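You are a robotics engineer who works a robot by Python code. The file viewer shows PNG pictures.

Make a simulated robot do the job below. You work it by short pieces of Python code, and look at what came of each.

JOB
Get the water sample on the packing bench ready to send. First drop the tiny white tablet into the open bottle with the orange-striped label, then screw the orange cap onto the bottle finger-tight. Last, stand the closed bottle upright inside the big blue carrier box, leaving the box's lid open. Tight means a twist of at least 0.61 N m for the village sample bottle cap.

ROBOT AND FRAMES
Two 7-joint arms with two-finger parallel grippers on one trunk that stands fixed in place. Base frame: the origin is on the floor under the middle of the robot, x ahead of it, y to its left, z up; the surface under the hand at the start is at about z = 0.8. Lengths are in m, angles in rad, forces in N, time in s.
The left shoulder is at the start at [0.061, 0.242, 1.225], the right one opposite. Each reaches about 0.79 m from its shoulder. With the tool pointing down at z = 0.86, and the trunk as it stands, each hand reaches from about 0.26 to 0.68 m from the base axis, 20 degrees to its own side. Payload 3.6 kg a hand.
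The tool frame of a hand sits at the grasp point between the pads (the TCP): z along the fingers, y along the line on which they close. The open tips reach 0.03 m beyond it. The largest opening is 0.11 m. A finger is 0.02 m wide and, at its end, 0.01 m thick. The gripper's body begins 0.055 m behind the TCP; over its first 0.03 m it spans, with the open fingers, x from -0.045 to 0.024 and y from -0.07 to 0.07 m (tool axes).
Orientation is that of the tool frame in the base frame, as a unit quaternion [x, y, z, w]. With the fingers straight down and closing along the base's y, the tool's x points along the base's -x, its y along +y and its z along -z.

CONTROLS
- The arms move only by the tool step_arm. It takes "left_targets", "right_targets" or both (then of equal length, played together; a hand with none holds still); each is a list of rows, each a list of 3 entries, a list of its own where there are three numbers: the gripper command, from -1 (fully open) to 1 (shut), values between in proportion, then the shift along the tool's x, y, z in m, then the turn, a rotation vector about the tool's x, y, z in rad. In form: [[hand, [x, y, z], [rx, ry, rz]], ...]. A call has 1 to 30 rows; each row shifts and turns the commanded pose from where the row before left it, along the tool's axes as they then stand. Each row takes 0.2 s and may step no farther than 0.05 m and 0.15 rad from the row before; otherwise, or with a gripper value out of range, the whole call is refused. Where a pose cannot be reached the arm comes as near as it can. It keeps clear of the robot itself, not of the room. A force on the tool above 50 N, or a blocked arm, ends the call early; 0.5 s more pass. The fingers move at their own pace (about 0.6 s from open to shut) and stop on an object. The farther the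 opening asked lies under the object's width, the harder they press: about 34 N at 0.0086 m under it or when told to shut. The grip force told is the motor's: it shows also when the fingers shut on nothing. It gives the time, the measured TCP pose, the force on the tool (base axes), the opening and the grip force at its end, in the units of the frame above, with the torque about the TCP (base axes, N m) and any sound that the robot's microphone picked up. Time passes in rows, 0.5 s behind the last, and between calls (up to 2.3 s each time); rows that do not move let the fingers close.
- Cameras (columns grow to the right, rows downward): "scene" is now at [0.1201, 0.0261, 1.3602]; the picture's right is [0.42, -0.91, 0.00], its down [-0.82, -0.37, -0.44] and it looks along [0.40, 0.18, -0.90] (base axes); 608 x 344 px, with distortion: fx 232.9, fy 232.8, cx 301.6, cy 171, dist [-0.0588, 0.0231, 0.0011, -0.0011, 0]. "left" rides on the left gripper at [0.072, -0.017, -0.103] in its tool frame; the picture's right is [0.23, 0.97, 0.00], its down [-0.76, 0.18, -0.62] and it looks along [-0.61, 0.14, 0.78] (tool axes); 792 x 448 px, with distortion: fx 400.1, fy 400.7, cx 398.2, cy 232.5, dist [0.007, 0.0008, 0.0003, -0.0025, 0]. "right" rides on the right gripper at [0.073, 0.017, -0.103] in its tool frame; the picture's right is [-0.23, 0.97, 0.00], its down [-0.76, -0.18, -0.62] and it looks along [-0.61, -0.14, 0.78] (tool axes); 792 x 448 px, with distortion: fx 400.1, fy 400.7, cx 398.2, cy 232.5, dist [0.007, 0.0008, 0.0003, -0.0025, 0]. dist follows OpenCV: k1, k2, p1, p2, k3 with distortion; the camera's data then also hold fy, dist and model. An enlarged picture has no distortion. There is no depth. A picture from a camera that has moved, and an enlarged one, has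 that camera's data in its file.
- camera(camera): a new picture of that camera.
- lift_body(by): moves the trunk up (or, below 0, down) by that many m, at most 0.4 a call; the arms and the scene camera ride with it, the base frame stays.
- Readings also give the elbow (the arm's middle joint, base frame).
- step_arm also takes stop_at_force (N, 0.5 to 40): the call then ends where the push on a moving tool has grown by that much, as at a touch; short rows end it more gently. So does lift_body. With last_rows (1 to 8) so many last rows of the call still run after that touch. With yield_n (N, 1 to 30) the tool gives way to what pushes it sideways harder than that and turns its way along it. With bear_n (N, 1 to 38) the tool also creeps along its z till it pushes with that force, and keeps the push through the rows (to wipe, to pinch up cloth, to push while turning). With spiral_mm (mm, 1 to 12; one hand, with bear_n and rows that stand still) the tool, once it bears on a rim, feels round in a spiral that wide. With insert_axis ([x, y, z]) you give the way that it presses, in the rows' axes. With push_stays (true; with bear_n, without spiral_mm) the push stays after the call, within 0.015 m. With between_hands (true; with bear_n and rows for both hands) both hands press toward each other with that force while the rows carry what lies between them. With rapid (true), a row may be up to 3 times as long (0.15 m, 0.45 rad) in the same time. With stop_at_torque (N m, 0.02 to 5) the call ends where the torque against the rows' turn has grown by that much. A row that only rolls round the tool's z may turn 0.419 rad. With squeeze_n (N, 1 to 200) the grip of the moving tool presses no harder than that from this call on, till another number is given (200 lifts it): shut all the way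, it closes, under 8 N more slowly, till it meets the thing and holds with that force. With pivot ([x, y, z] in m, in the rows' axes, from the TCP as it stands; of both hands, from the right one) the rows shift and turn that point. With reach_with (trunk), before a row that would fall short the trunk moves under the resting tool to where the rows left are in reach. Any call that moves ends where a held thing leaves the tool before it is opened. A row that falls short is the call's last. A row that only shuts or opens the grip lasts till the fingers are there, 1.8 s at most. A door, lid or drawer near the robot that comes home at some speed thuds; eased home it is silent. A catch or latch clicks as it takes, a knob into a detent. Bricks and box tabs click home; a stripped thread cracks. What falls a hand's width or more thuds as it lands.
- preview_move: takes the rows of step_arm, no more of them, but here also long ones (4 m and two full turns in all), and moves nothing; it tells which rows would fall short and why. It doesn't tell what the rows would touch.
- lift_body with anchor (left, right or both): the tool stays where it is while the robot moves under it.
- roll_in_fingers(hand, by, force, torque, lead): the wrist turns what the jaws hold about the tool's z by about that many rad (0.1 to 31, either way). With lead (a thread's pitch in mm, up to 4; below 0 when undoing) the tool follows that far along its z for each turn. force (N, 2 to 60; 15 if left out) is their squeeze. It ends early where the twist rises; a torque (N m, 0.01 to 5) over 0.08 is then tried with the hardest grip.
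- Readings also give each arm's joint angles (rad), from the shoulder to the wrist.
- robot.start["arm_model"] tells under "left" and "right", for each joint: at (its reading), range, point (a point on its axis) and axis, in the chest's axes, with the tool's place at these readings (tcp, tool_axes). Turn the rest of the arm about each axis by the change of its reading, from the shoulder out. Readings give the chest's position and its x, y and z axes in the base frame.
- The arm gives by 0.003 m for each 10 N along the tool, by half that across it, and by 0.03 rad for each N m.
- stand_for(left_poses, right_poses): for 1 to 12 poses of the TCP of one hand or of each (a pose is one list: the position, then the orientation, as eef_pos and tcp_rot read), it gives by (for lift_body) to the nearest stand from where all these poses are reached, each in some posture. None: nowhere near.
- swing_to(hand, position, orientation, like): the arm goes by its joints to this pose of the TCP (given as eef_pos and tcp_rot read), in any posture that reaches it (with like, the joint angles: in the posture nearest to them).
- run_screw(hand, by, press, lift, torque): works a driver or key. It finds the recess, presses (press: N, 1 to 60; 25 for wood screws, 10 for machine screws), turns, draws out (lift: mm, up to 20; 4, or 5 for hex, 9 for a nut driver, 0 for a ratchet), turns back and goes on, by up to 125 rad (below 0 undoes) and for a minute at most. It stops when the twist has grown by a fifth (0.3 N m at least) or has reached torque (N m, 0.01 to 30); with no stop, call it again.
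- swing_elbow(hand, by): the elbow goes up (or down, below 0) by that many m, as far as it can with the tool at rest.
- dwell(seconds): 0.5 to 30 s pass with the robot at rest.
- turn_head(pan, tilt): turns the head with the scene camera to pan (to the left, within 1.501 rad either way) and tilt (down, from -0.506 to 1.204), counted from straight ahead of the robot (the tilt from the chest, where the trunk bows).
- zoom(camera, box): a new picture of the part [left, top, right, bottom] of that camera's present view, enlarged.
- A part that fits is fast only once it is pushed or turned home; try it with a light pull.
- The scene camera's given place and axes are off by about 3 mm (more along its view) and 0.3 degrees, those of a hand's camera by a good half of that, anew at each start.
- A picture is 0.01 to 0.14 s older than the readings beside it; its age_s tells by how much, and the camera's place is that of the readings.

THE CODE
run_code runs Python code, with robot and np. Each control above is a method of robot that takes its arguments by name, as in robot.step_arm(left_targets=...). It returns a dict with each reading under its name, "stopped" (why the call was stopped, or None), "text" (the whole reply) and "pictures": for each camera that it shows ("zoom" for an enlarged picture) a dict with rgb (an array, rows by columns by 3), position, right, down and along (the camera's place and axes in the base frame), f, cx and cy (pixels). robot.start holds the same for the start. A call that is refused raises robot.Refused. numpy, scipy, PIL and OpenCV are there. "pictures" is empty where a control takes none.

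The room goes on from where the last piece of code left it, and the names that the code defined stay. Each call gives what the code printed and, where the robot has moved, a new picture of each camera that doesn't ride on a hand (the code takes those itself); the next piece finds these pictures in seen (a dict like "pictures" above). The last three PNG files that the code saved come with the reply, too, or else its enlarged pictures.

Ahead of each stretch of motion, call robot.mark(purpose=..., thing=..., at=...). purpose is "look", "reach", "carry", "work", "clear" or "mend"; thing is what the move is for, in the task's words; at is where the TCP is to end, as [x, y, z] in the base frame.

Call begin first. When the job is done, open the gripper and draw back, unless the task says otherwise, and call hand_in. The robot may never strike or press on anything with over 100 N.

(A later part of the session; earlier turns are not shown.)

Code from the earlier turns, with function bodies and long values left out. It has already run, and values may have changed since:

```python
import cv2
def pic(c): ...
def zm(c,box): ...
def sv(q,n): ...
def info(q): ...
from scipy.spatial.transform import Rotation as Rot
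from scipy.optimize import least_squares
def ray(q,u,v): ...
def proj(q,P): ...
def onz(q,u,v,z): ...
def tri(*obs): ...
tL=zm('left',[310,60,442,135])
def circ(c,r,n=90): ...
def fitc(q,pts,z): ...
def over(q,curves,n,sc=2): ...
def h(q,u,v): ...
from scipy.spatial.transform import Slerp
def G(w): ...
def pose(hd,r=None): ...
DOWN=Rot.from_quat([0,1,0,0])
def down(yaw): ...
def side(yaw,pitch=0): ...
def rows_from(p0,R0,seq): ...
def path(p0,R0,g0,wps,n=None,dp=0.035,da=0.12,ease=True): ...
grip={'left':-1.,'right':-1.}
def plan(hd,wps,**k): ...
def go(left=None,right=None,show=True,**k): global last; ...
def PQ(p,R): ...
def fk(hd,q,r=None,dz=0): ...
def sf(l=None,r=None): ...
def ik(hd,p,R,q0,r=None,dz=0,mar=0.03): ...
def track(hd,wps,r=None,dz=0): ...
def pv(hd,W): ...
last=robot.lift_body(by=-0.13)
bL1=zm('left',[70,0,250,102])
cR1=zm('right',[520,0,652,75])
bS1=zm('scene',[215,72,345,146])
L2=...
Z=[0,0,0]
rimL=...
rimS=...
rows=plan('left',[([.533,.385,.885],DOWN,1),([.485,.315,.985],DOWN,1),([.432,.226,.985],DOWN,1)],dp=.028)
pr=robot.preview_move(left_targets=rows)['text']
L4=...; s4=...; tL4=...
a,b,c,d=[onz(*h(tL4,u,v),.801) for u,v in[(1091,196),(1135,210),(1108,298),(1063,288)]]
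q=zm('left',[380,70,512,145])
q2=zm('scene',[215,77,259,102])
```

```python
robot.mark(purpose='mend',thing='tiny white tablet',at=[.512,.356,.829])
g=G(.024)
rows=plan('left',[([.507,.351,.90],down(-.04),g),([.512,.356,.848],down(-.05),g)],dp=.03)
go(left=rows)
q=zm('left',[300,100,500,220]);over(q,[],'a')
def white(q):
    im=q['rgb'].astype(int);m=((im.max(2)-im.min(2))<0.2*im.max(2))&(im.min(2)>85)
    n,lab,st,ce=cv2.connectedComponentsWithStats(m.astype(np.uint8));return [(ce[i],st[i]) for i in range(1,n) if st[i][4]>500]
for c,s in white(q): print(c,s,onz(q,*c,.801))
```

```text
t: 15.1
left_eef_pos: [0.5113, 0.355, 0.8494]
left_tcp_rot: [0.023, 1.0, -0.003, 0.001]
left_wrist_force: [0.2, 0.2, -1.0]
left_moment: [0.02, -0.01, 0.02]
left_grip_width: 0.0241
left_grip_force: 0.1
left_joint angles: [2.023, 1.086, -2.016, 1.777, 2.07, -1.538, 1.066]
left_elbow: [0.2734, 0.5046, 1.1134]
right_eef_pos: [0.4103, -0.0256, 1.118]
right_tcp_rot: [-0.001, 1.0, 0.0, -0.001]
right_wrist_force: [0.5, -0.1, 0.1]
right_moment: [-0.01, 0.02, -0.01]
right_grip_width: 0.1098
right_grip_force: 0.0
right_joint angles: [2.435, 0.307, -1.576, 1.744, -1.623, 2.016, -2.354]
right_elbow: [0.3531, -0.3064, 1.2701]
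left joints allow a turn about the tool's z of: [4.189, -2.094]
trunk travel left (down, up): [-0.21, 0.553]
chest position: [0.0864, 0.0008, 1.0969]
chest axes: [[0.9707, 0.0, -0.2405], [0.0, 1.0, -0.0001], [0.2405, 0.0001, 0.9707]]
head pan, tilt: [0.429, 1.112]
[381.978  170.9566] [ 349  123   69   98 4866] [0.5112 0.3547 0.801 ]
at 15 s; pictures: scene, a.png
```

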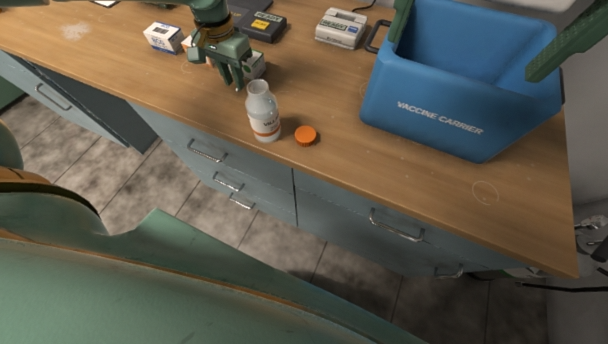

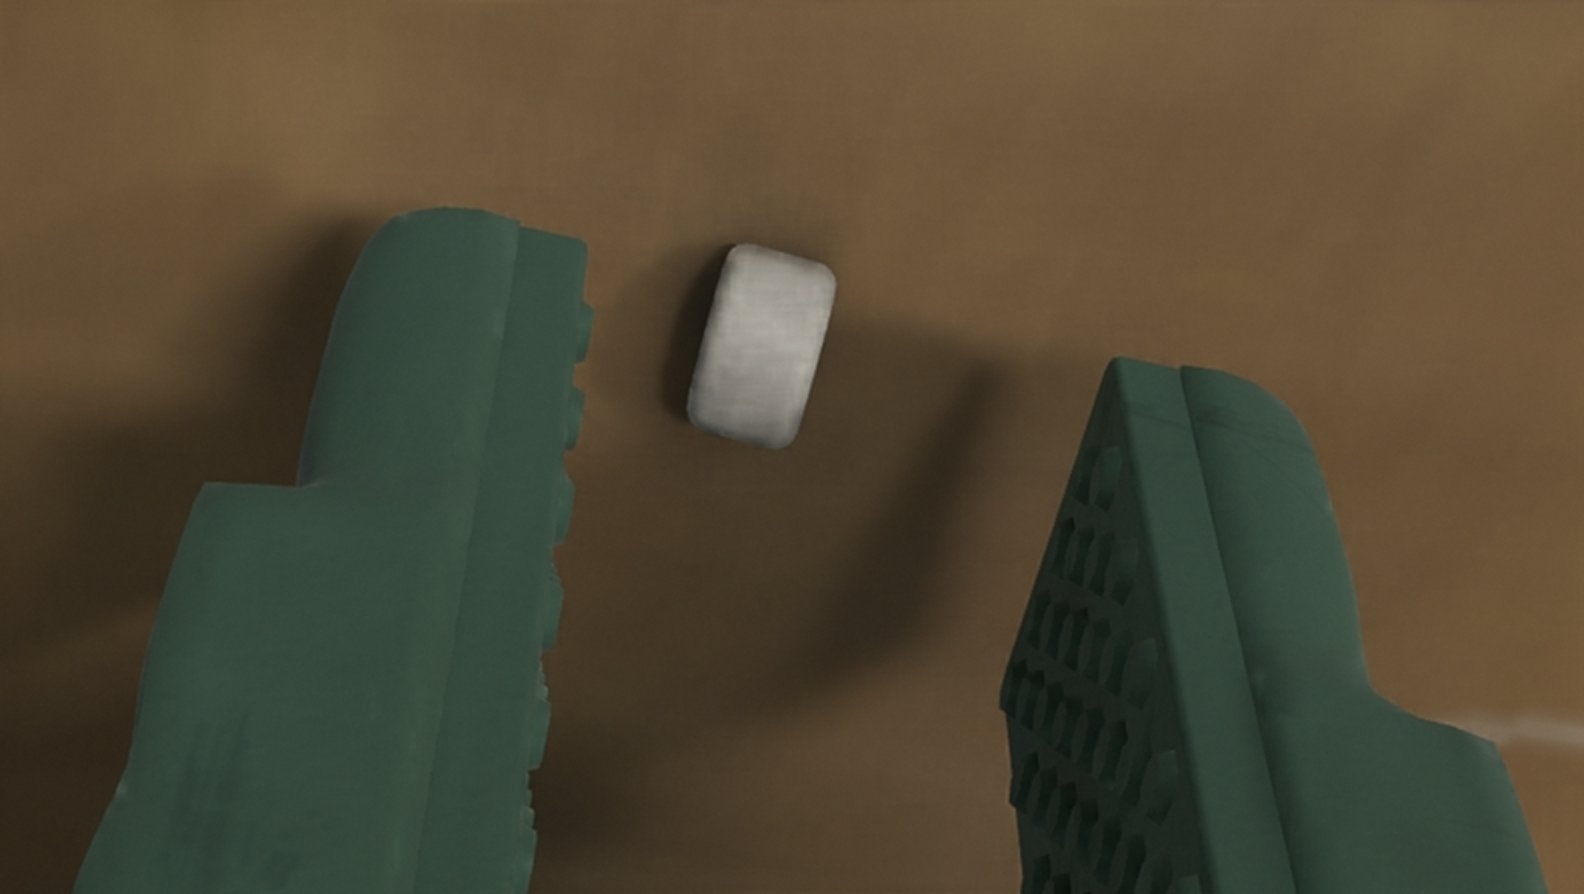

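```python
p,R=pose('left');g=G(.018)
T=np.array([.5133,.3546,.8325])
seq=path(p,R,grip['left'],[(T,R,g)],n=4,ease=False)+[(T-[0,0,.0013*i],R,g) for i in range(1,4)]
go(left=rows_from(p,R,seq),stop_at_force=2.5)
q=zm('left',[300,100,500,220]);over(q,[],'a',1)
if abs(last['left_wrist_force'][2])<4:
    go(left=[[1,Z,Z]],squeeze_n=10)
q=zm('left',[300,100,500,220]);over(q,[],'b',1)
q2=zm('scene',[215,77,259,102]);over(q2,[],'c')
```

```text
t: 17.0
left_eef_pos: [0.5129, 0.3555, 0.8304]
left_tcp_rot: [0.028, 1.0, -0.002, -0.001]
left_wrist_force: [-2.0, -0.3, 2.5]
left_moment: [0.05, 0.02, -0.01]
left_grip_width: 0.0184
left_grip_force: 0.0
left_joint angles: [1.976, 1.066, -2.014, 1.754, 2.033, -1.496, 1.044]
left_elbow: [0.28, 0.5015, 1.1101]
right_eef_pos: [0.4101, -0.0257, 1.118]
right_tcp_rot: [-0.001, 1.0, 0.0, -0.001]
right_wrist_force: [0.0, -0.2, -0.5]
right_moment: [-0.05, -0.02, 0.0]
right_grip_width: 0.1098
right_grip_force: 0.1
right_joint angles: [2.435, 0.307, -1.576, 1.744, -1.623, 2.016, -2.354]
right_elbow: [0.3531, -0.3064, 1.2701]
left joints allow a turn about the tool's z of: [4.189, -2.094]
trunk travel left (down, up): [-0.21, 0.553]
chest position: [0.0861, 0.0007, 1.0969]
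chest axes: [[0.9707, 0.0, -0.2402], [0.0, 1.0, -0.0001], [0.2402, 0.0001, 0.9707]]
head pan, tilt: [0.429, 1.112]
stopped in row 7 (left hand): the force on the tool changed by as much as was asked; the commanded pose now lies on the row's line, as far along as the tool got
t: 18.6
left_eef_pos: [0.5128, 0.3558, 0.8303]
left_tcp_rot: [0.026, 1.0, -0.001, 0.002]
left_wrist_force: [0.7, -0.9, 1.5]
left_mean force: [-0.03, 0.11, 0.91]
left_moment: [-0.01, -0.01, 0.0]
left_grip_width: 0.0052
left_grip_force: 10.6
left_joint angles: [1.976, 1.072, -2.014, 1.759, 2.025, -1.492, 1.049]
left_elbow: [0.2771, 0.5017, 1.1109]
right_eef_pos: [0.4104, -0.0257, 1.1179]
right_tcp_rot: [-0.001, 1.0, 0.0, -0.002]
right_wrist_force: [0.2, -0.1, -0.6]
right_mean force: [0.03, 0.14, 0.04]
right_moment: [-0.01, 0.04, -0.01]
right_grip_width: 0.1098
right_grip_force: 0.0
right_joint angles: [2.435, 0.307, -1.576, 1.744, -1.623, 2.016, -2.354]
right_elbow: [0.3531, -0.3064, 1.2701]
left joints allow a turn about the tool's z of: [4.189, -2.094]
trunk travel left (down, up): [-0.21, 0.553]
chest position: [0.0865, 0.0006, 1.0969]
chest axes: [[0.9706, -0.0001, -0.2405], [0.0001, 1.0, 0.0], [0.2405, 0.0, 0.9706]]
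head pan, tilt: [0.429, 1.112]
at 19 s; pictures: scene, a.png, b.png, c.png
```

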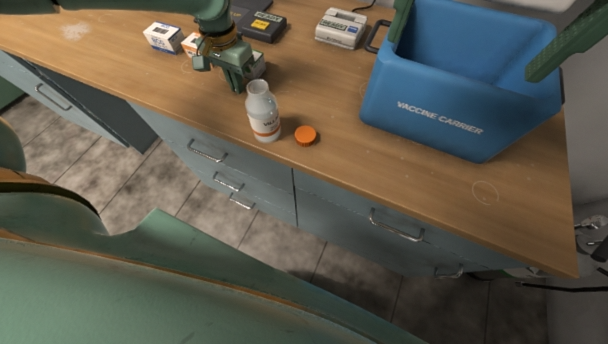

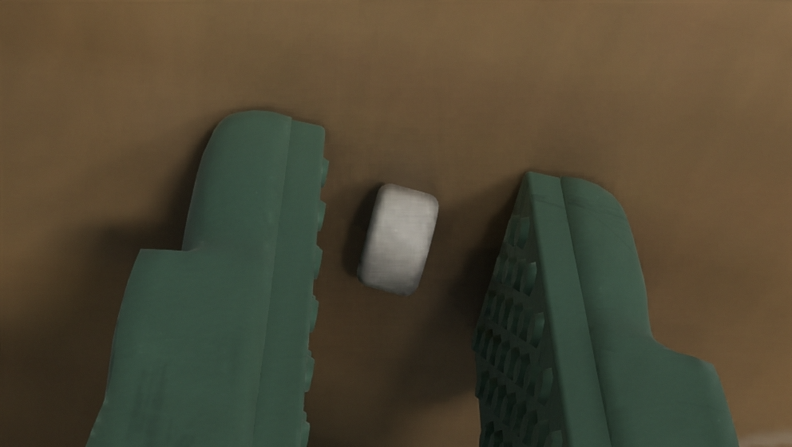

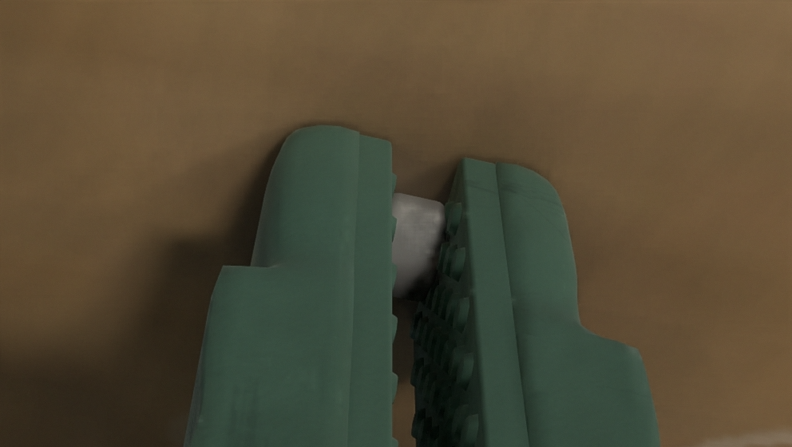

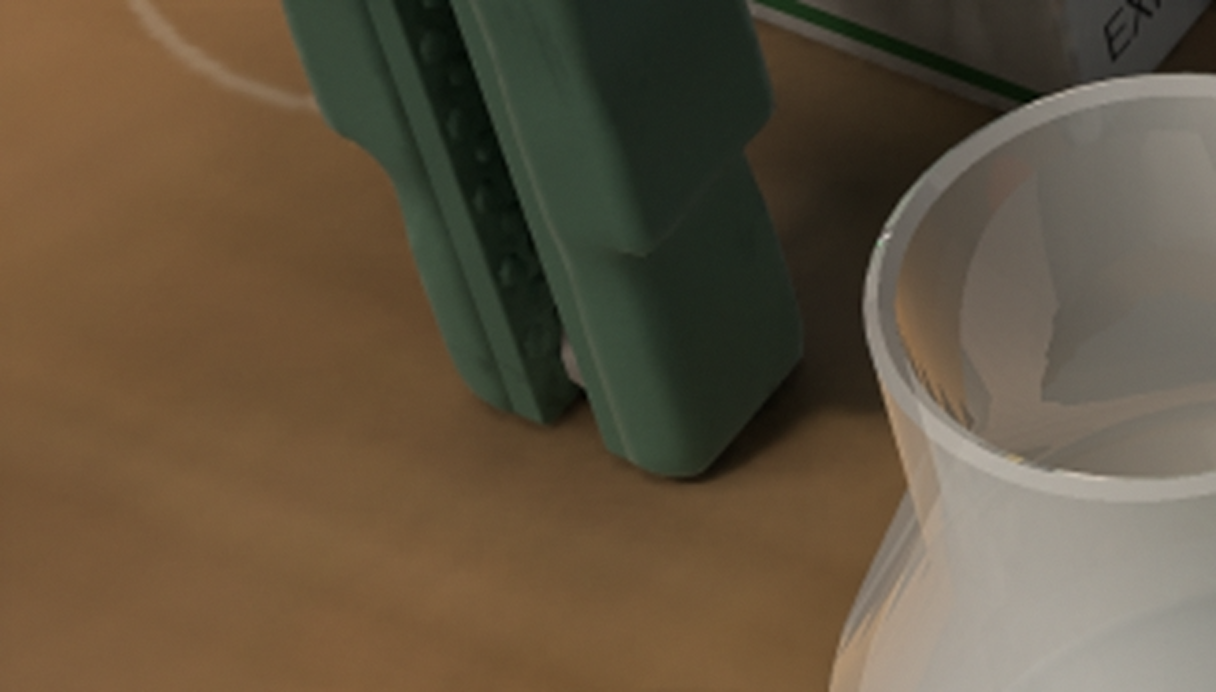

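```python
robot.mark(purpose='carry',thing='tiny white tablet',at=[.431,.226,.971])
R=down(-.05)
rows=plan('left',[([.511,.353,.885],R,1),([.475,.30,.988],R,1),([.432,.226,.988],R,1)],dp=.026)
pr=robot.preview_move(left_targets=rows)['text'];print(len(rows),pr)
if 'every' in pr:
    go(left=rows)
    L4=pic('left');sv(L4,'a');tL4=zm('left',[280,70,520,206]);over(tL4,[],'b');s4=zm('scene',[195,45,325,119]);over(s4,[],'c')
```

```text
13 every row is in reach
t: 21.6
left_eef_pos: [0.4337, 0.2255, 0.9863]
left_tcp_rot: [0.022, 1.0, 0.0, -0.002]
left_wrist_force: [0.1, -0.1, 0.1]
left_moment: [0.02, 0.03, 0.06]
left_grip_width: 0.0052
left_grip_force: 10.3
left_joint angles: [2.41, 0.918, -1.976, 2.14, 2.461, -1.761, 1.63]
left_elbow: [0.2864, 0.4729, 1.2002]
right_eef_pos: [0.4103, -0.0255, 1.1179]
right_tcp_rot: [-0.001, 1.0, 0.0, -0.001]
right_wrist_force: [-0.4, -0.1, -0.4]
right_moment: [0.0, 0.04, 0.03]
right_grip_width: 0.1098
right_grip_force: 0.0
right_joint angles: [2.435, 0.307, -1.576, 1.744, -1.623, 2.016, -2.354]
right_elbow: [0.3531, -0.3064, 1.2701]
left joints allow a turn about the tool's z of: [5.411, -1.745]
trunk travel left (down, up): [-0.21, 0.553]
chest position: [0.0864, 0.0008, 1.0968]
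chest axes: [[0.9706, 0.0, -0.2405], [0.0, 1.0, -0.0002], [0.2405, 0.0002, 0.9706]]
head pan, tilt: [0.429, 1.112]
at 22 s; pictures: scene, a.png, b.png, c.png
```

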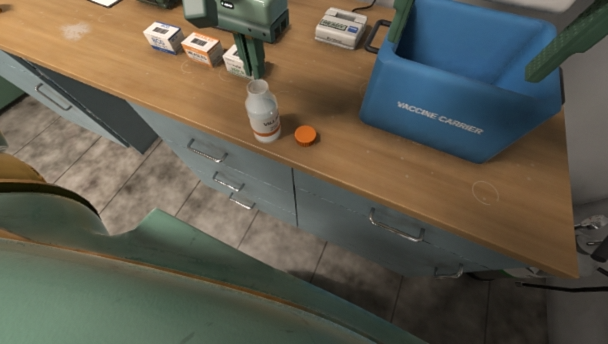

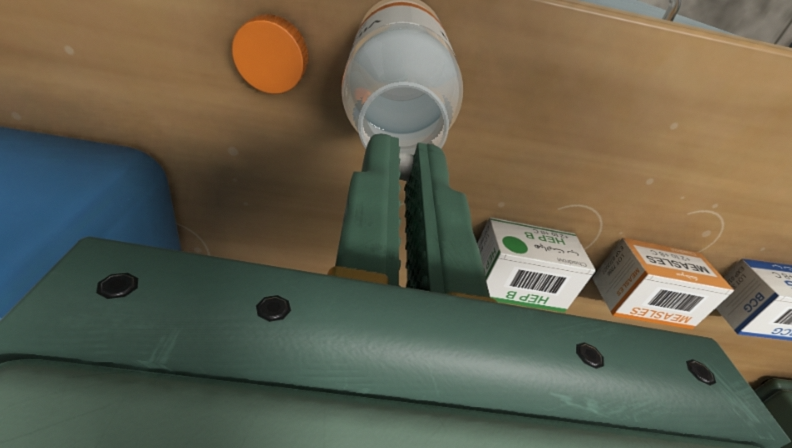

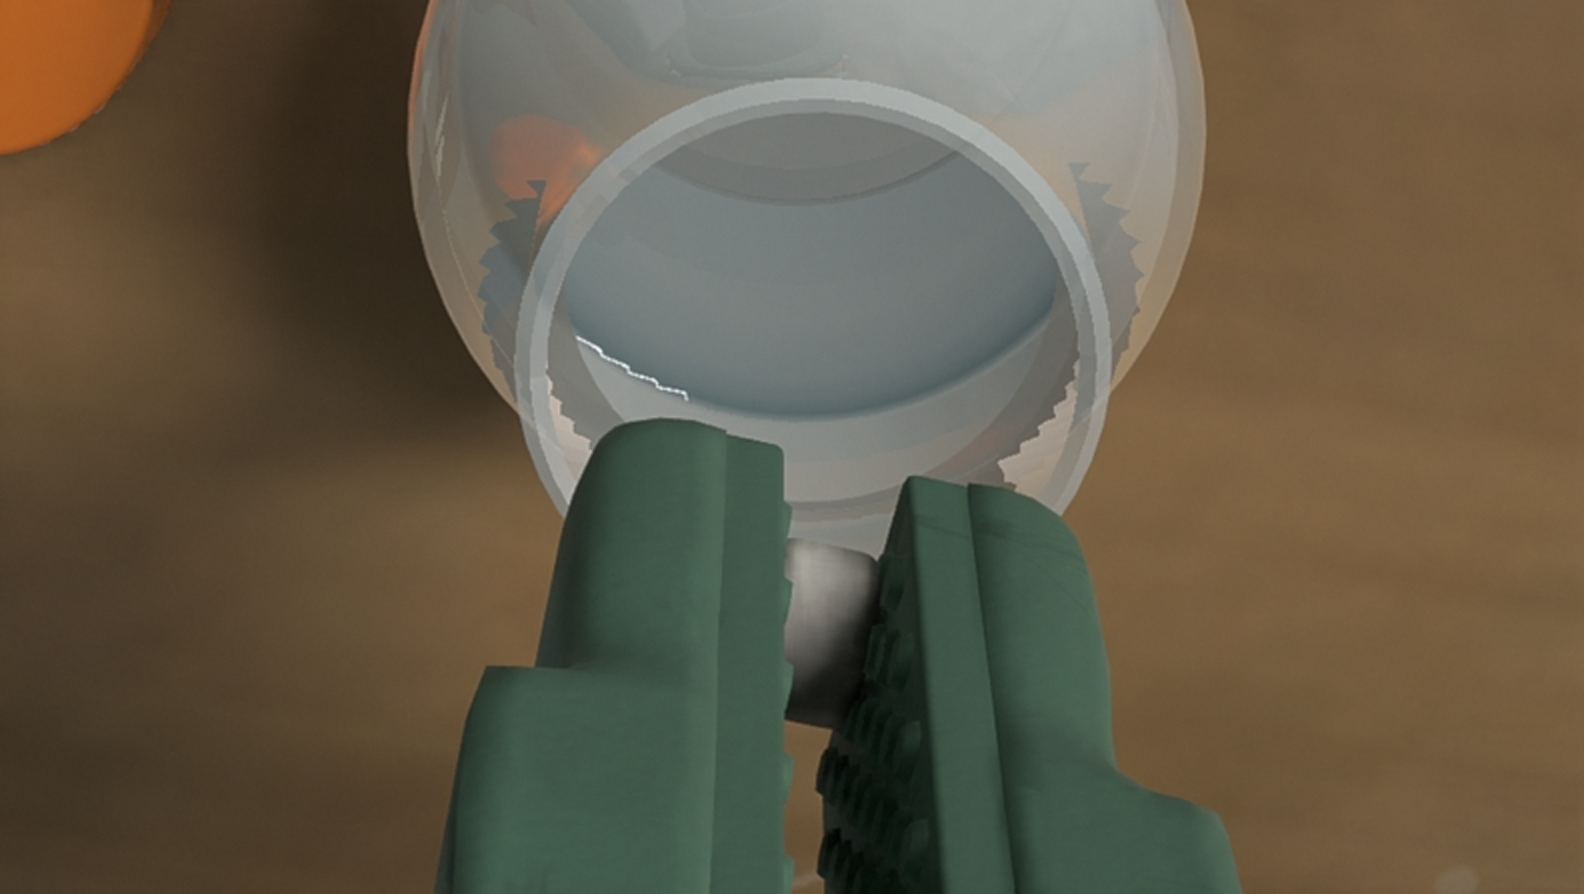

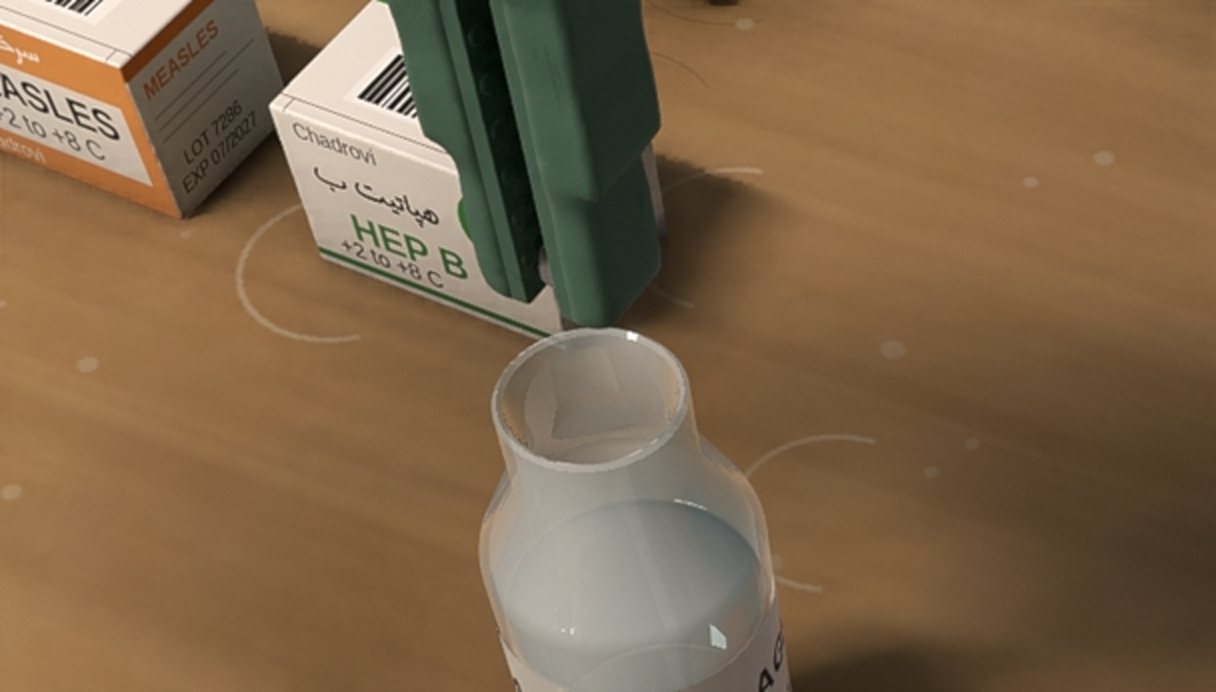

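```python
def hh(l): return [(u/2-.25,v/2-.25) for u,v in l]
rim4=hh([(565,520),(522,420),(517,330),(545,230),(620,135),(720,90),(820,77),(930,98),(1030,165),(1090,255),(1112,360),(1098,450),(1068,510)])
for z in(.925,.93,.935): print(z,fitc(tL4,rim4,z))
p,R=pose('left');tb=onz(*h(tL4,826,635),p[2]-.028);print('tablet',tb)
c=fitc(tL4,rim4,.93)[0]
d=c[:2]-tb[:2];print(d)
cL4=zm('left',[200,5,360,100])
if np.linalg.norm(d)<.007:
    T=np.r_[p[:2]+d,.971]
    rows=rows_from(p,R,path(p,R,1,[(T,R,1)],n=3,ease=False))+[[1,Z,Z],[G(.014),Z,Z]]
    go(left=rows)
    q=zm('left',[280,0,560,200]);over(q,[],'b');s=zm('scene',[195,70,325,144]);over(s,[],'c')
```

```text
0.925 (array([0.4317, 0.2272, 0.0199]), np.float64(0.0004082576350741829))
0.93 (array([0.4296, 0.2267, 0.0193]), np.float64(0.0003959458848918594))
0.935 (array([0.4275, 0.2262, 0.0187]), np.float64(0.00038363413474112873))
tablet [0.4324 0.2277 0.9583]
[-0.0028 -0.001 ]
t: 23.0
left_eef_pos: [0.4309, 0.2245, 0.9732]
left_tcp_rot: [0.026, 1.0, 0.0, -0.004]
left_wrist_force: [0.2, 0.6, 0.1]
left_mean force: [0.12, -0.28, 0.29]
left_moment: [0.01, 0.0, 0.0]
left_grip_width: 0.0143
left_grip_force: 0.1
left_joint angles: [2.374, 0.922, -1.979, 2.164, 2.409, -1.728, 1.628]
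left_elbow: [0.2887, 0.4721, 1.1945]
right_eef_pos: [0.4104, -0.0256, 1.1179]
right_tcp_rot: [-0.001, 1.0, 0.0, -0.002]
right_wrist_force: [0.0, 0.4, 0.1]
right_mean force: [-0.19, -0.18, 0.11]
right_moment: [0.0, 0.03, -0.04]
right_grip_width: 0.1098
right_grip_force: 0.1
right_joint angles: [2.435, 0.307, -1.576, 1.744, -1.623, 2.016, -2.354]
right_elbow: [0.3531, -0.3064, 1.2701]
left joints allow a turn about the tool's z of: [5.411, -1.745]
trunk travel left (down, up): [-0.21, 0.553]
chest position: [0.0865, 0.0007, 1.0968]
chest axes: [[0.9706, 0.0, -0.2406], [0.0, 1.0, -0.0001], [0.2406, 0.0001, 0.9706]]
head pan, tilt: [0.429, 1.112]
at 23 s; pictures: scene, b.png, c.png
```

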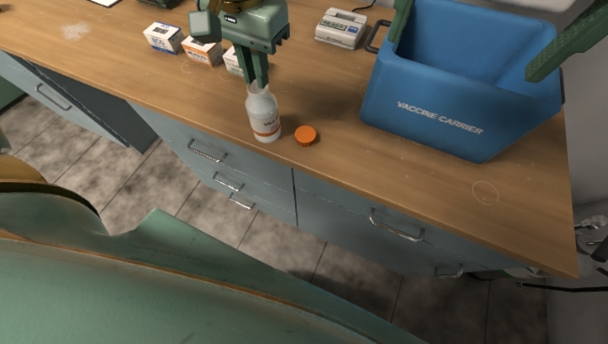

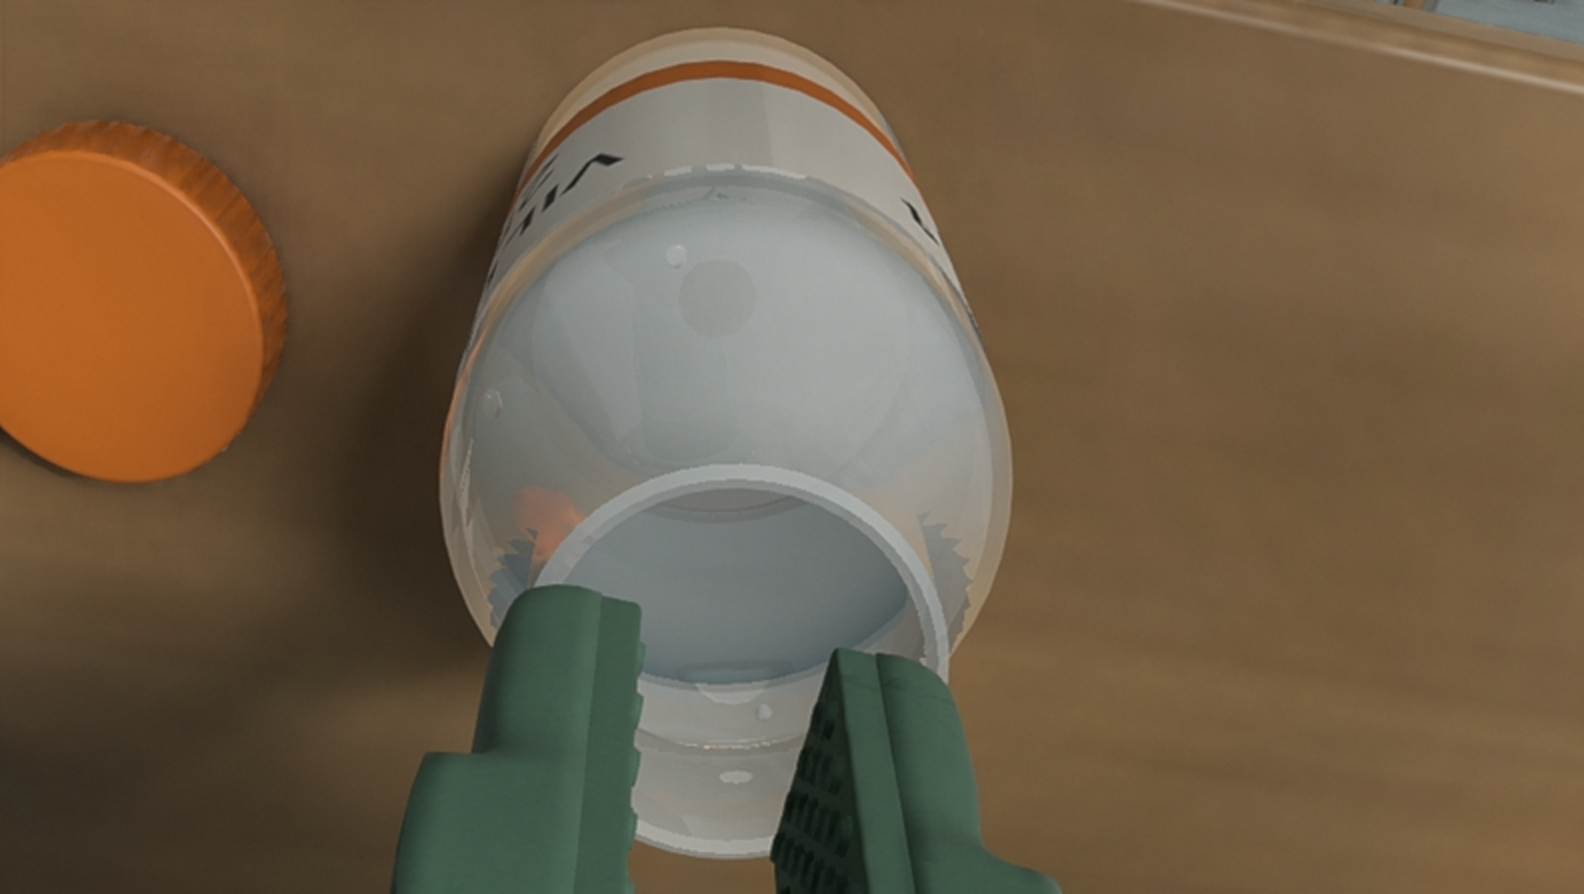

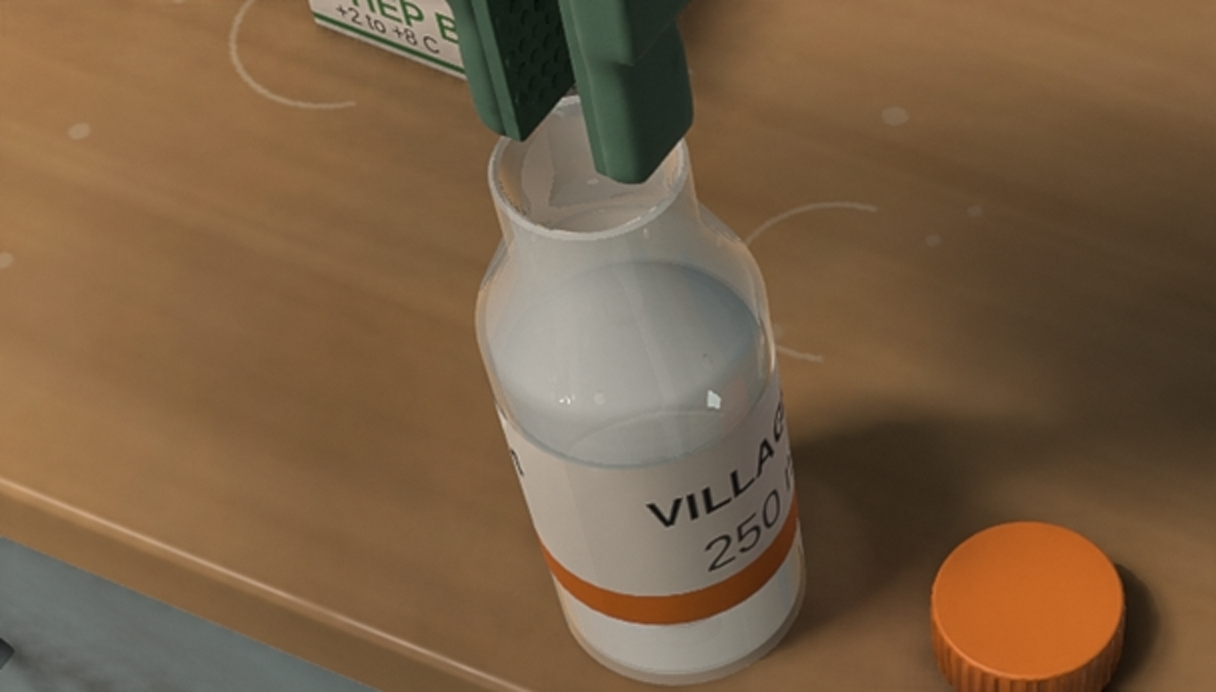

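```python
def orange(q):
    hsv=cv2.cvtColor(q['rgb'],cv2.COLOR_RGB2HSV);m=((hsv[...,1]>185)&(hsv[...,0]<18)&(hsv[...,2]>60)).astype(np.uint8)
    n,lab,st,ce=cv2.connectedComponentsWithStats(m);i=1+np.argmax(st[1:,4]);return (lab==i).astype(np.uint8)
def fitcap(q,z0,x0=(.452,.141,.0228,.019)):
    m=orange(q);c=max(cv2.findContours(m,cv2.RETR_EXTERNAL,cv2.CHAIN_APPROX_NONE)[0],key=len)[::6,0].astype(float)
    H,W=m.shape;c=c[(c[:,0]>1)&(c[:,1]>1)&(c[:,0]<W-2)&(c[:,1]<H-2)]
    def f(x):
        P=proj(q,np.r_[circ([x[0],x[1],z0],x[2]),circ([x[0],x[1],z0+x[3]],x[2]-.0005)]).astype(np.float32);hl=cv2.convexHull(P)
        return [cv2.pointPolygonTest(hl,tuple(a),True) for a in c]
    s=least_squares(f,x0,diff_step=1e-3,loss='soft_l1',x_scale=.001);return s.x,np.std(s.fun)
print(fitcap(cL4,.796),fitcap(cR1,.796))
for y in(.12,.15,.18,.2,.226):
    q,e=ik('right',np.array([.43,y,.95]),DOWN,np.array(last['right_joint angles']));print(y,q,e)
print(ik('right',np.array([.452,.141,.832]),DOWN,np.array(last['right_joint angles'])))
B=np.array([.4305,.226,.855])
for yaw,pit in[(-1.0,0),(-1.25,0),(-1.5,0),(-1.25,.25),(-1.5,.25)]:
    S=side(yaw,pit);d=side(yaw).apply([0,0,1]);sl=Slerp([0,1],Rot.concatenate([pose('left')[1],S]))
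    W=[(B-.04*d+[0,0,.135],sl(.15)),(B-.10*d+[0,0,.08],sl(.6)),(B-.085*d+[0,0,.005],S),(B,S),([.44,.13,.86],S)]
    print(yaw,pit);track('left',W);pv('left',W)
```

```text
(array([0.45  , 0.1411, 0.023 , 0.0155]), np.float64(5.223729460044972)) (array([0.456 , 0.1447, 0.0226, 0.0071]), np.float64(14.689579126524167))
0.12 [ 2.0875 -0.1496 -1.7062  1.4502 -1.8055  1.7232 -2.1083] 1.3124345463878133e-05
0.15 [ 2.0887 -0.2526 -1.7125  1.316  -1.7886  1.7315 -2.1441] 1.7590992136383407e-05
0.18 [ 2.0892 -0.3627 -1.7227  1.1606 -1.7702  1.7459 -2.1965] 2.8070407232586293e-05
0.2 [ 1.9609 -0.3714 -1.5729  1.1421 -2.0209  1.8674 -2.222 ] 0.010986956360776946
0.226 [ 1.9577 -0.3714 -1.5713  1.1548 -1.9894  1.779  -2.1672] 0.029632764453181457
(array([ 1.8366, -0.2554, -1.8414,  1.2508, -1.9228,  1.5685, -2.1156]), np.float64(2.1960204916993618e-05))
-1.0 0
[0.4089 0.2597 0.99  ] [ 2.41  1.17 -1.99  2.13  2.61 -1.73  1.63] 0.0 elbow [0.2331 0.5191 1.1647]
[0.3765 0.3101 0.935 ] [ 2.68  1.78 -2.54  2.06  2.83 -1.45  1.61] 0.0011 elbow [0.0927 0.551  1.0407]
[0.3846 0.2975 0.86  ] [ 2.32  2.12 -2.54  2.22  2.83 -0.76  1.6 ] 0.0482 elbow [-0.0117  0.5176  0.9995]
[0.4305 0.226  0.855 ] [ 2.23  1.71 -2.54  2.35  2.83 -0.25  1.48] 0.0792 elbow [0.0908 0.5535 1.0596]
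[0.44 0.13 0.86] [ 0.25  0.96 -0.62  2.17  2.72 -0.21  1.26] 0.0 elbow [0.1303 0.4882 0.8997]
every row is in reach
-1.25 0
[0.4179 0.264  0.99  ] [ 2.4   1.13 -2.    2.08  2.64 -1.77  1.6 ] 0.0 elbow [0.2421 0.5136 1.1691]
[0.399  0.3209 0.935 ] [ 0.31  1.12  0.09  1.9   2.83 -1.97  2.03] 0.0084 elbow [0.1438 0.5242 0.961 ]
[0.4037 0.3067 0.86  ] [-0.03  0.58  0.38  1.83  2.71 -1.7   2.24] 0.0 elbow [0.0624 0.4225 0.8395]
[0.4305 0.226  0.855 ] [ 0.07  0.44  0.22  1.92  2.43 -1.55  2.28] 0.0 elbow [0.0856 0.38   0.8115]
[0.44 0.13 0.86] [ 0.13  0.26  0.05  2.03  2.12 -1.42  2.35] 0.0 elbow [0.0996 0.3231 0.7895]
every row is in reach
-1.5 0
[0.4277 0.2659 0.99  ] [ 2.39  1.09 -2.    2.02  2.67 -1.81  1.57] 0.0 elbow [0.2528 0.5065 1.174 ]
[0.4234 0.3257 0.935 ] [ 0.62  1.15 -0.24  1.79  2.83 -2.04  2.01] 0.0288 elbow [0.182  0.5237 0.9778]
[0.4245 0.3108 0.86  ] [ 0.24  0.53  0.33  1.63  2.83 -2.13  2.52] 0.0096 elbow [0.1316 0.4093 0.8284]
[0.4305 0.226  0.855 ] [ 0.26  0.36  0.25  1.76  2.64 -2.05  2.54] 0.0 elbow [0.1382 0.3578 0.8028]
[0.44 0.13 0.86] [ 0.29  0.13  0.14  1.87  2.35 -1.95  2.57] 0.0 elbow [0.1487 0.288  0.7853]
left hand would fall short: row 2, 3, 4 (row 2: joint 5 at its end (1 is at the shoulder); short by 0.039 m and 0.471 rad; another posture of the arm reaches the last pose; with reach_with the robot looks for a place from which the rows are in reach)
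-1.25 0.25
[0.4179 0.264  0.99  ] [ 2.42  1.12 -2.    2.1   2.61 -1.77  1.64] 0.0 elbow [0.2429 0.5122 1.1725]
[0.399  0.3209 0.935 ] [ 1.44  1.54 -1.3   1.96  2.83 -1.53  1.69] 0.0026 elbow [0.1436 0.5532 1.0857]
[0.4037 0.3067 0.86  ] [ 2.33  1.82 -2.54  2.09  2.83 -0.87  1.69] 0.0311 elbow [0.0658 0.549  1.042 ]
[0.4305 0.226  0.855 ] [ 0.33  1.31 -0.58  2.04  2.83 -0.69  1.59] 0.0003 elbow [0.1379 0.5395 0.9987]
[0.44 0.13 0.86] [ 0.71  1.13 -0.96  2.14  2.3  -0.4   1.97] 0.0 elbow [0.1898 0.5142 0.9614]
every row is in reach
-1.5 0.25
[0.4277 0.2659 0.99  ] [ 2.41  1.08 -2.01  2.04  2.64 -1.8   1.61] 0.0 elbow [0.2526 0.5057 1.1768]
[0.4234 0.3257 0.935 ] [ 0.81  1.24 -0.45  1.8   2.83 -2.02  2.03] 0.008 elbow [0.1885 0.5331 1.0105]
[0.4245 0.3108 0.86  ] [ 0.18  0.91  0.07  1.71  2.77 -1.75  2.22] 0.0 elbow [0.1221 0.4908 0.9022]
[0.4305 0.226  0.855 ] [ 0.24  0.77 -0.04  1.88  2.51 -1.57  2.3 ] 0.0 elbow [0.1344 0.4595 0.8683]
[0.44 0.13 0.86] [ 0.36  0.6  -0.22  1.98  2.21 -1.43  2.45] 0.0 elbow [0.1646 0.4134 0.8365]
every row is in reach
at 23 s; pictures: scene
```

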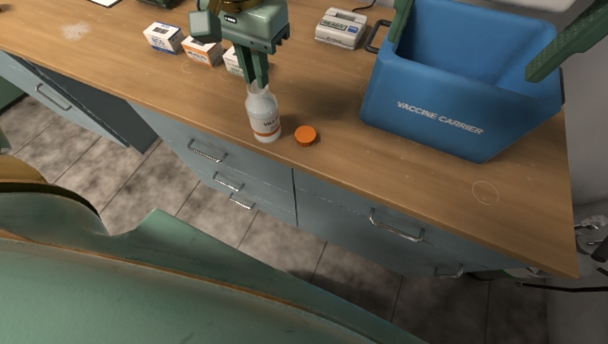

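```python
s=zm('scene',[160,0,320,91]);Lc=pic('left');p,R=pose('left')
def boxedges(o,ax,lo,hi,n=15):
    out=[]
    for k in range(3):
        a,b=[i for i in range(3) if i!=k]
        for u in(lo[a],hi[a]):
            for v in(lo[b],hi[b]):
                for t in np.linspace(lo[k],hi[k],n): out.append(o+ax[a]*u+ax[b]*v+ax[k]*t)
    return np.array(out)
over(s,[boxedges(Lc['position'],[Lc['right'],Lc['down'],Lc['along']],[-.021,-.021,-.025],[.021,.021,0]),boxedges(p,R.as_matrix().T,[-.045,-.07,-.085],[.024,.07,-.055],30)],'a')
over(bS1,[circ([.4297,.2258,z],r) for z,r in[(.796,.0307),(.865,.0307),(.89,.0307),(.91,.0192),(.929,.0192)]],'b')
over(cL4,[circ([.4505,.1415,z],.0228) for z in(.796,.814)],'c')
```

```text
at 23 s; pictures: a.png, b.png, c.png
```

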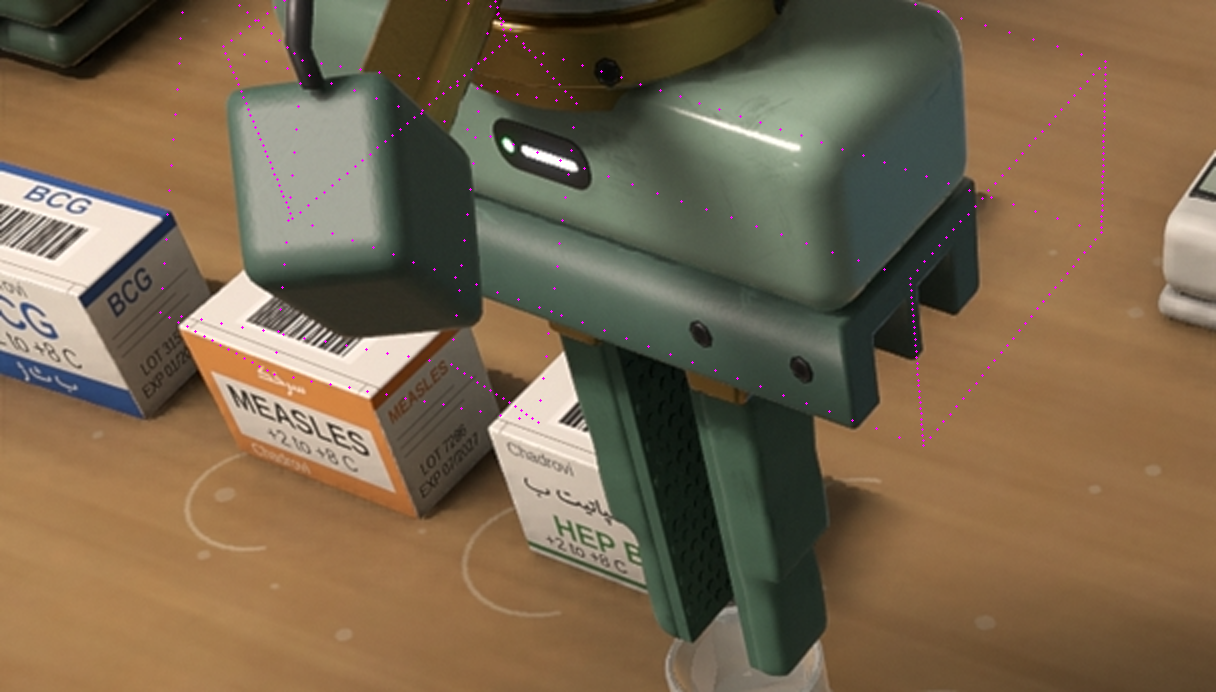

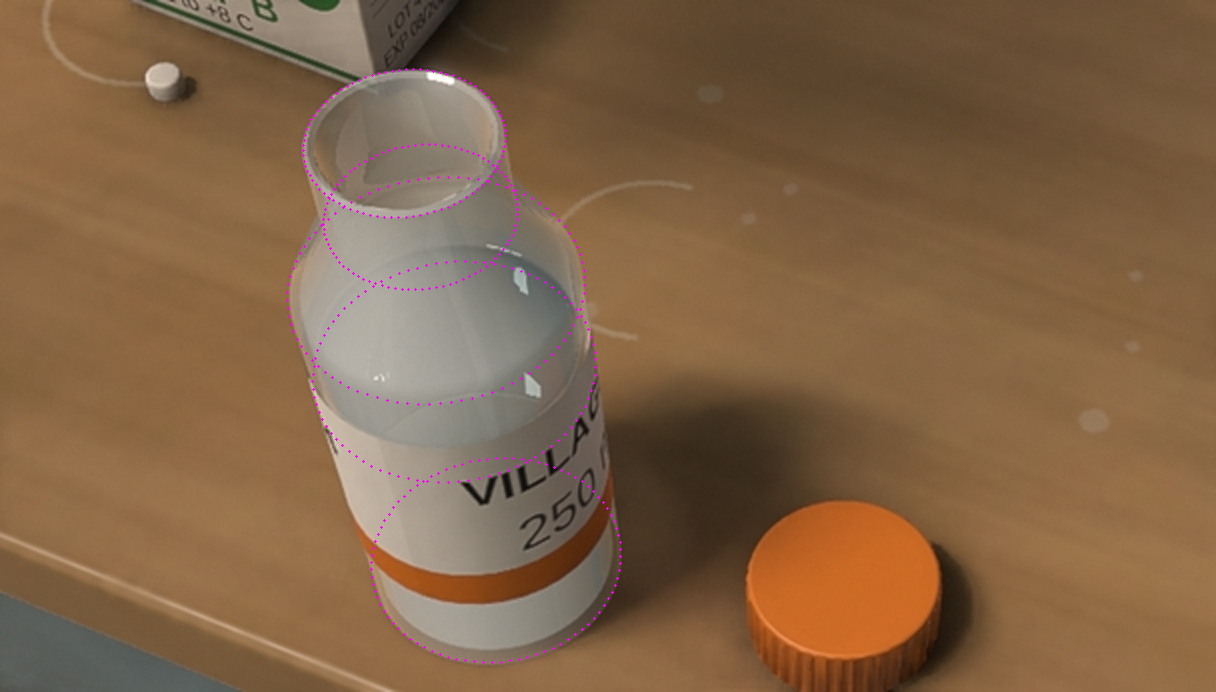

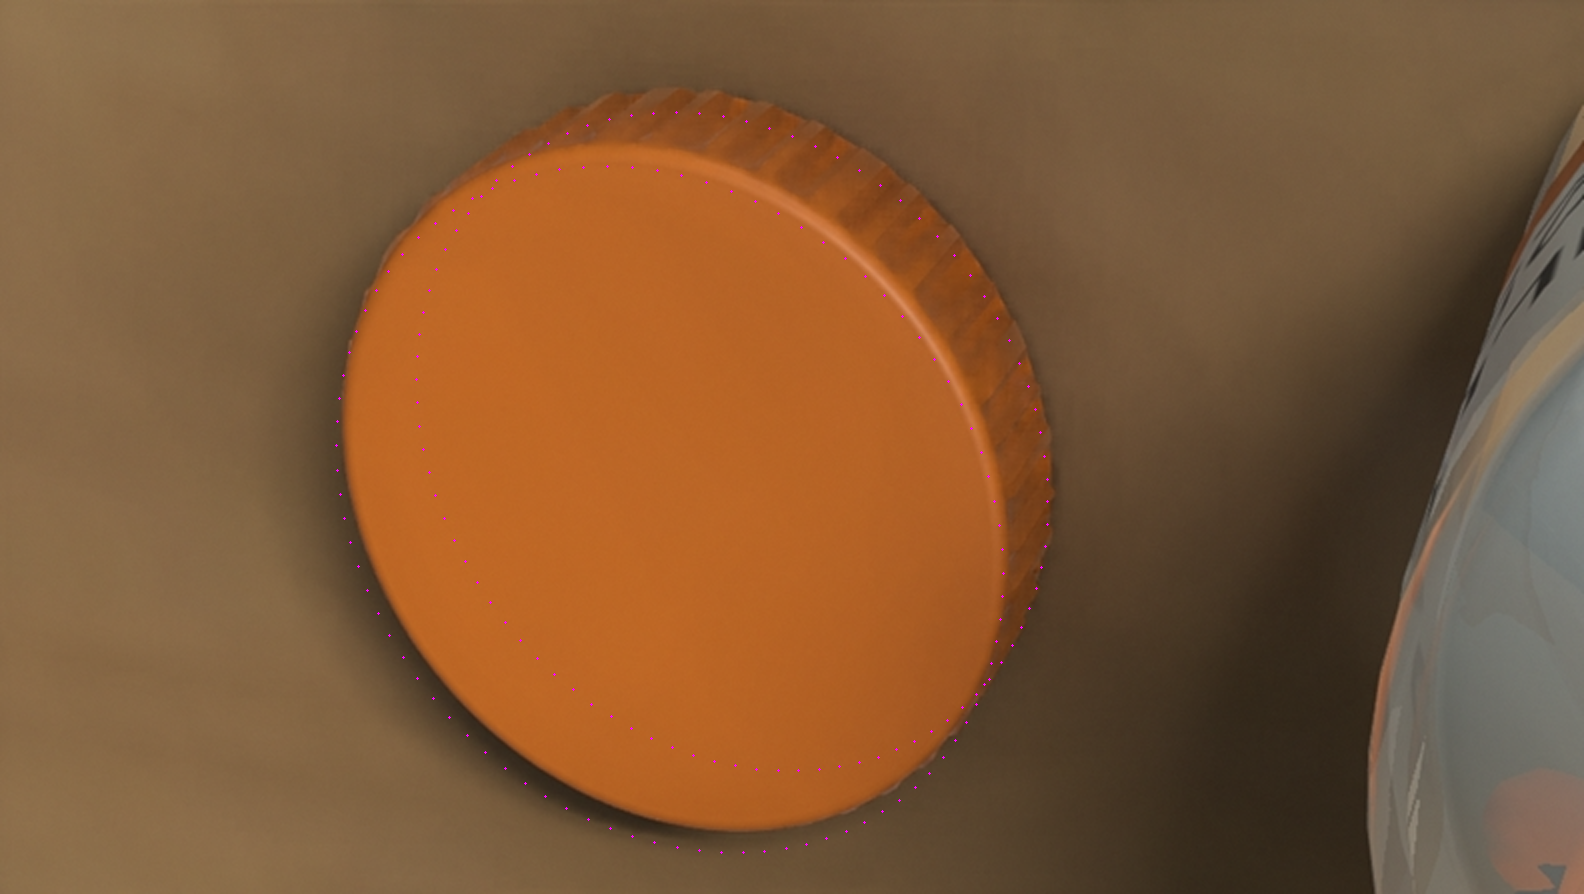

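```python
B=np.array([.4305,.2262,.858]);YAW=-1.15;S=side(YAW,.15);d=side(YAW).apply([0,0,1]);RC=down(-1.85)
sl=Slerp([0,1],Rot.concatenate([pose('left')[1],S]))
WL=[(B-.035*d+[0,0,.135],sl(.12),G(.04)),(B-.085*d+[0,0,.085],sl(.6),G(.09)),(B-.08*d+[0,0,.012],S,G(.10))]
WR=[([.44,.075,1.03],down(-1.1),G(.075)),([.4505,.1415,.895],RC,G(.064))]
n=20
sL=path(*pose('left'),grip['left'],WL,n=n);sR=path(*pose('right'),grip['right'],WR,n=n)
def cloud(p,R,sg): return np.r_[boxedges(p,R.as_matrix().T,[-.045,-.07,-.13],[.03,.07,-.055],8),boxedges(p,R.as_matrix().T,[.055,sg*.017-.018,-.135],[.1,sg*.017+.018,-.09],4),boxedges(p,R.as_matrix().T,[-.01,-.065,-.055],[.01,.065,.03],4)]
from scipy.spatial.distance import cdist
print([round(cdist(cloud(a[0],a[1],-1),cloud(b[0],b[1],1)).min(),3) for a,b in zip(sL,sR)])
bot=np.concatenate([circ([.43,.226,z],.031 if z<.9 else .02,20) for z in np.linspace(.8,.93,14)])
print([round(cdist(cloud(a[0],a[1],-1),bot).min(),3) for a in sL]);print([round(cdist(cloud(a[0],a[1],1),bot).min(),3) for a in sR])
rl=rows_from(*pose('left'),sL);rr=rows_from(*pose('right'),sR)
print(max(np.linalg.norm(r[2]) for r in rl+rr),max(np.linalg.norm(r[1]) for r in rl+rr))
print(robot.preview_move(left_targets=rl,right_targets=rr)['text'])
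print(robot.preview_move(left_targets=rows_from(*pose('left'),sL+[(B-.04*d,S,0),(B,S,0),(np.array([.44,.18,.863]),S,0),(np.array([.45,.14,.858]),S,0)]))['text'])
```

```text
[np.float64(0.122), np.float64(0.131), np.float64(0.137), np.float64(0.141), np.float64(0.147), np.float64(0.15), np.float64(0.151), np.float64(0.15), np.float64(0.151), np.float64(0.151), np.float64(0.149), np.float64(0.149), np.float64(0.15), np.float64(0.15), np.float64(0.149), np.float64(0.148), np.float64(0.132), np.float64(0.109), np.float64(0.093), np.float64(0.086)]
[np.float64(0.019), np.float64(0.03), np.float64(0.038), np.float64(0.036), np.float64(0.035), np.float64(0.033), np.float64(0.032), np.float64(0.031), np.float64(0.03), np.float64(0.028), np.float64(0.027), np.float64(0.027), np.float64(0.027), np.float64(0.027), np.float64(0.026), np.float64(0.024), np.float64(0.022), np.float64(0.021), np.float64(0.022), np.float64(0.023)]
[np.float64(0.227), np.float64(0.219), np.float64(0.209), np.float64(0.199), np.float64(0.189), np.float64(0.179), np.float64(0.169), np.float64(0.16), np.float64(0.151), np.float64(0.143), np.float64(0.135), np.float64(0.128), np.float64(0.119), np.float64(0.107), np.float64(0.097), np.float64(0.084), np.float64(0.066), np.float64(0.051), np.float64(0.043), np.float64(0.033)]
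0.1263614959241851 0.02292899001203587
left hand would fall short: row 14, 16, 17, 18, 19 (row 14: joint 3, 5 at its end (1 is at the shoulder); short by 0.005 m and 0.07 rad; another posture of the arm reaches the last pose; with reach_with the robot looks for a place from which the rows are in reach)
left hand would fall short: row 14, 16, 17, 18, 19, 21, 22, 23, 24 (row 14: joint 3, 5 at its end (1 is at the shoulder); short by 0.005 m and 0.07 rad; another posture of the arm reaches the last pose; with reach_with the robot looks for a place from which the rows are in reach)
at 23 s; pictures: scene
```

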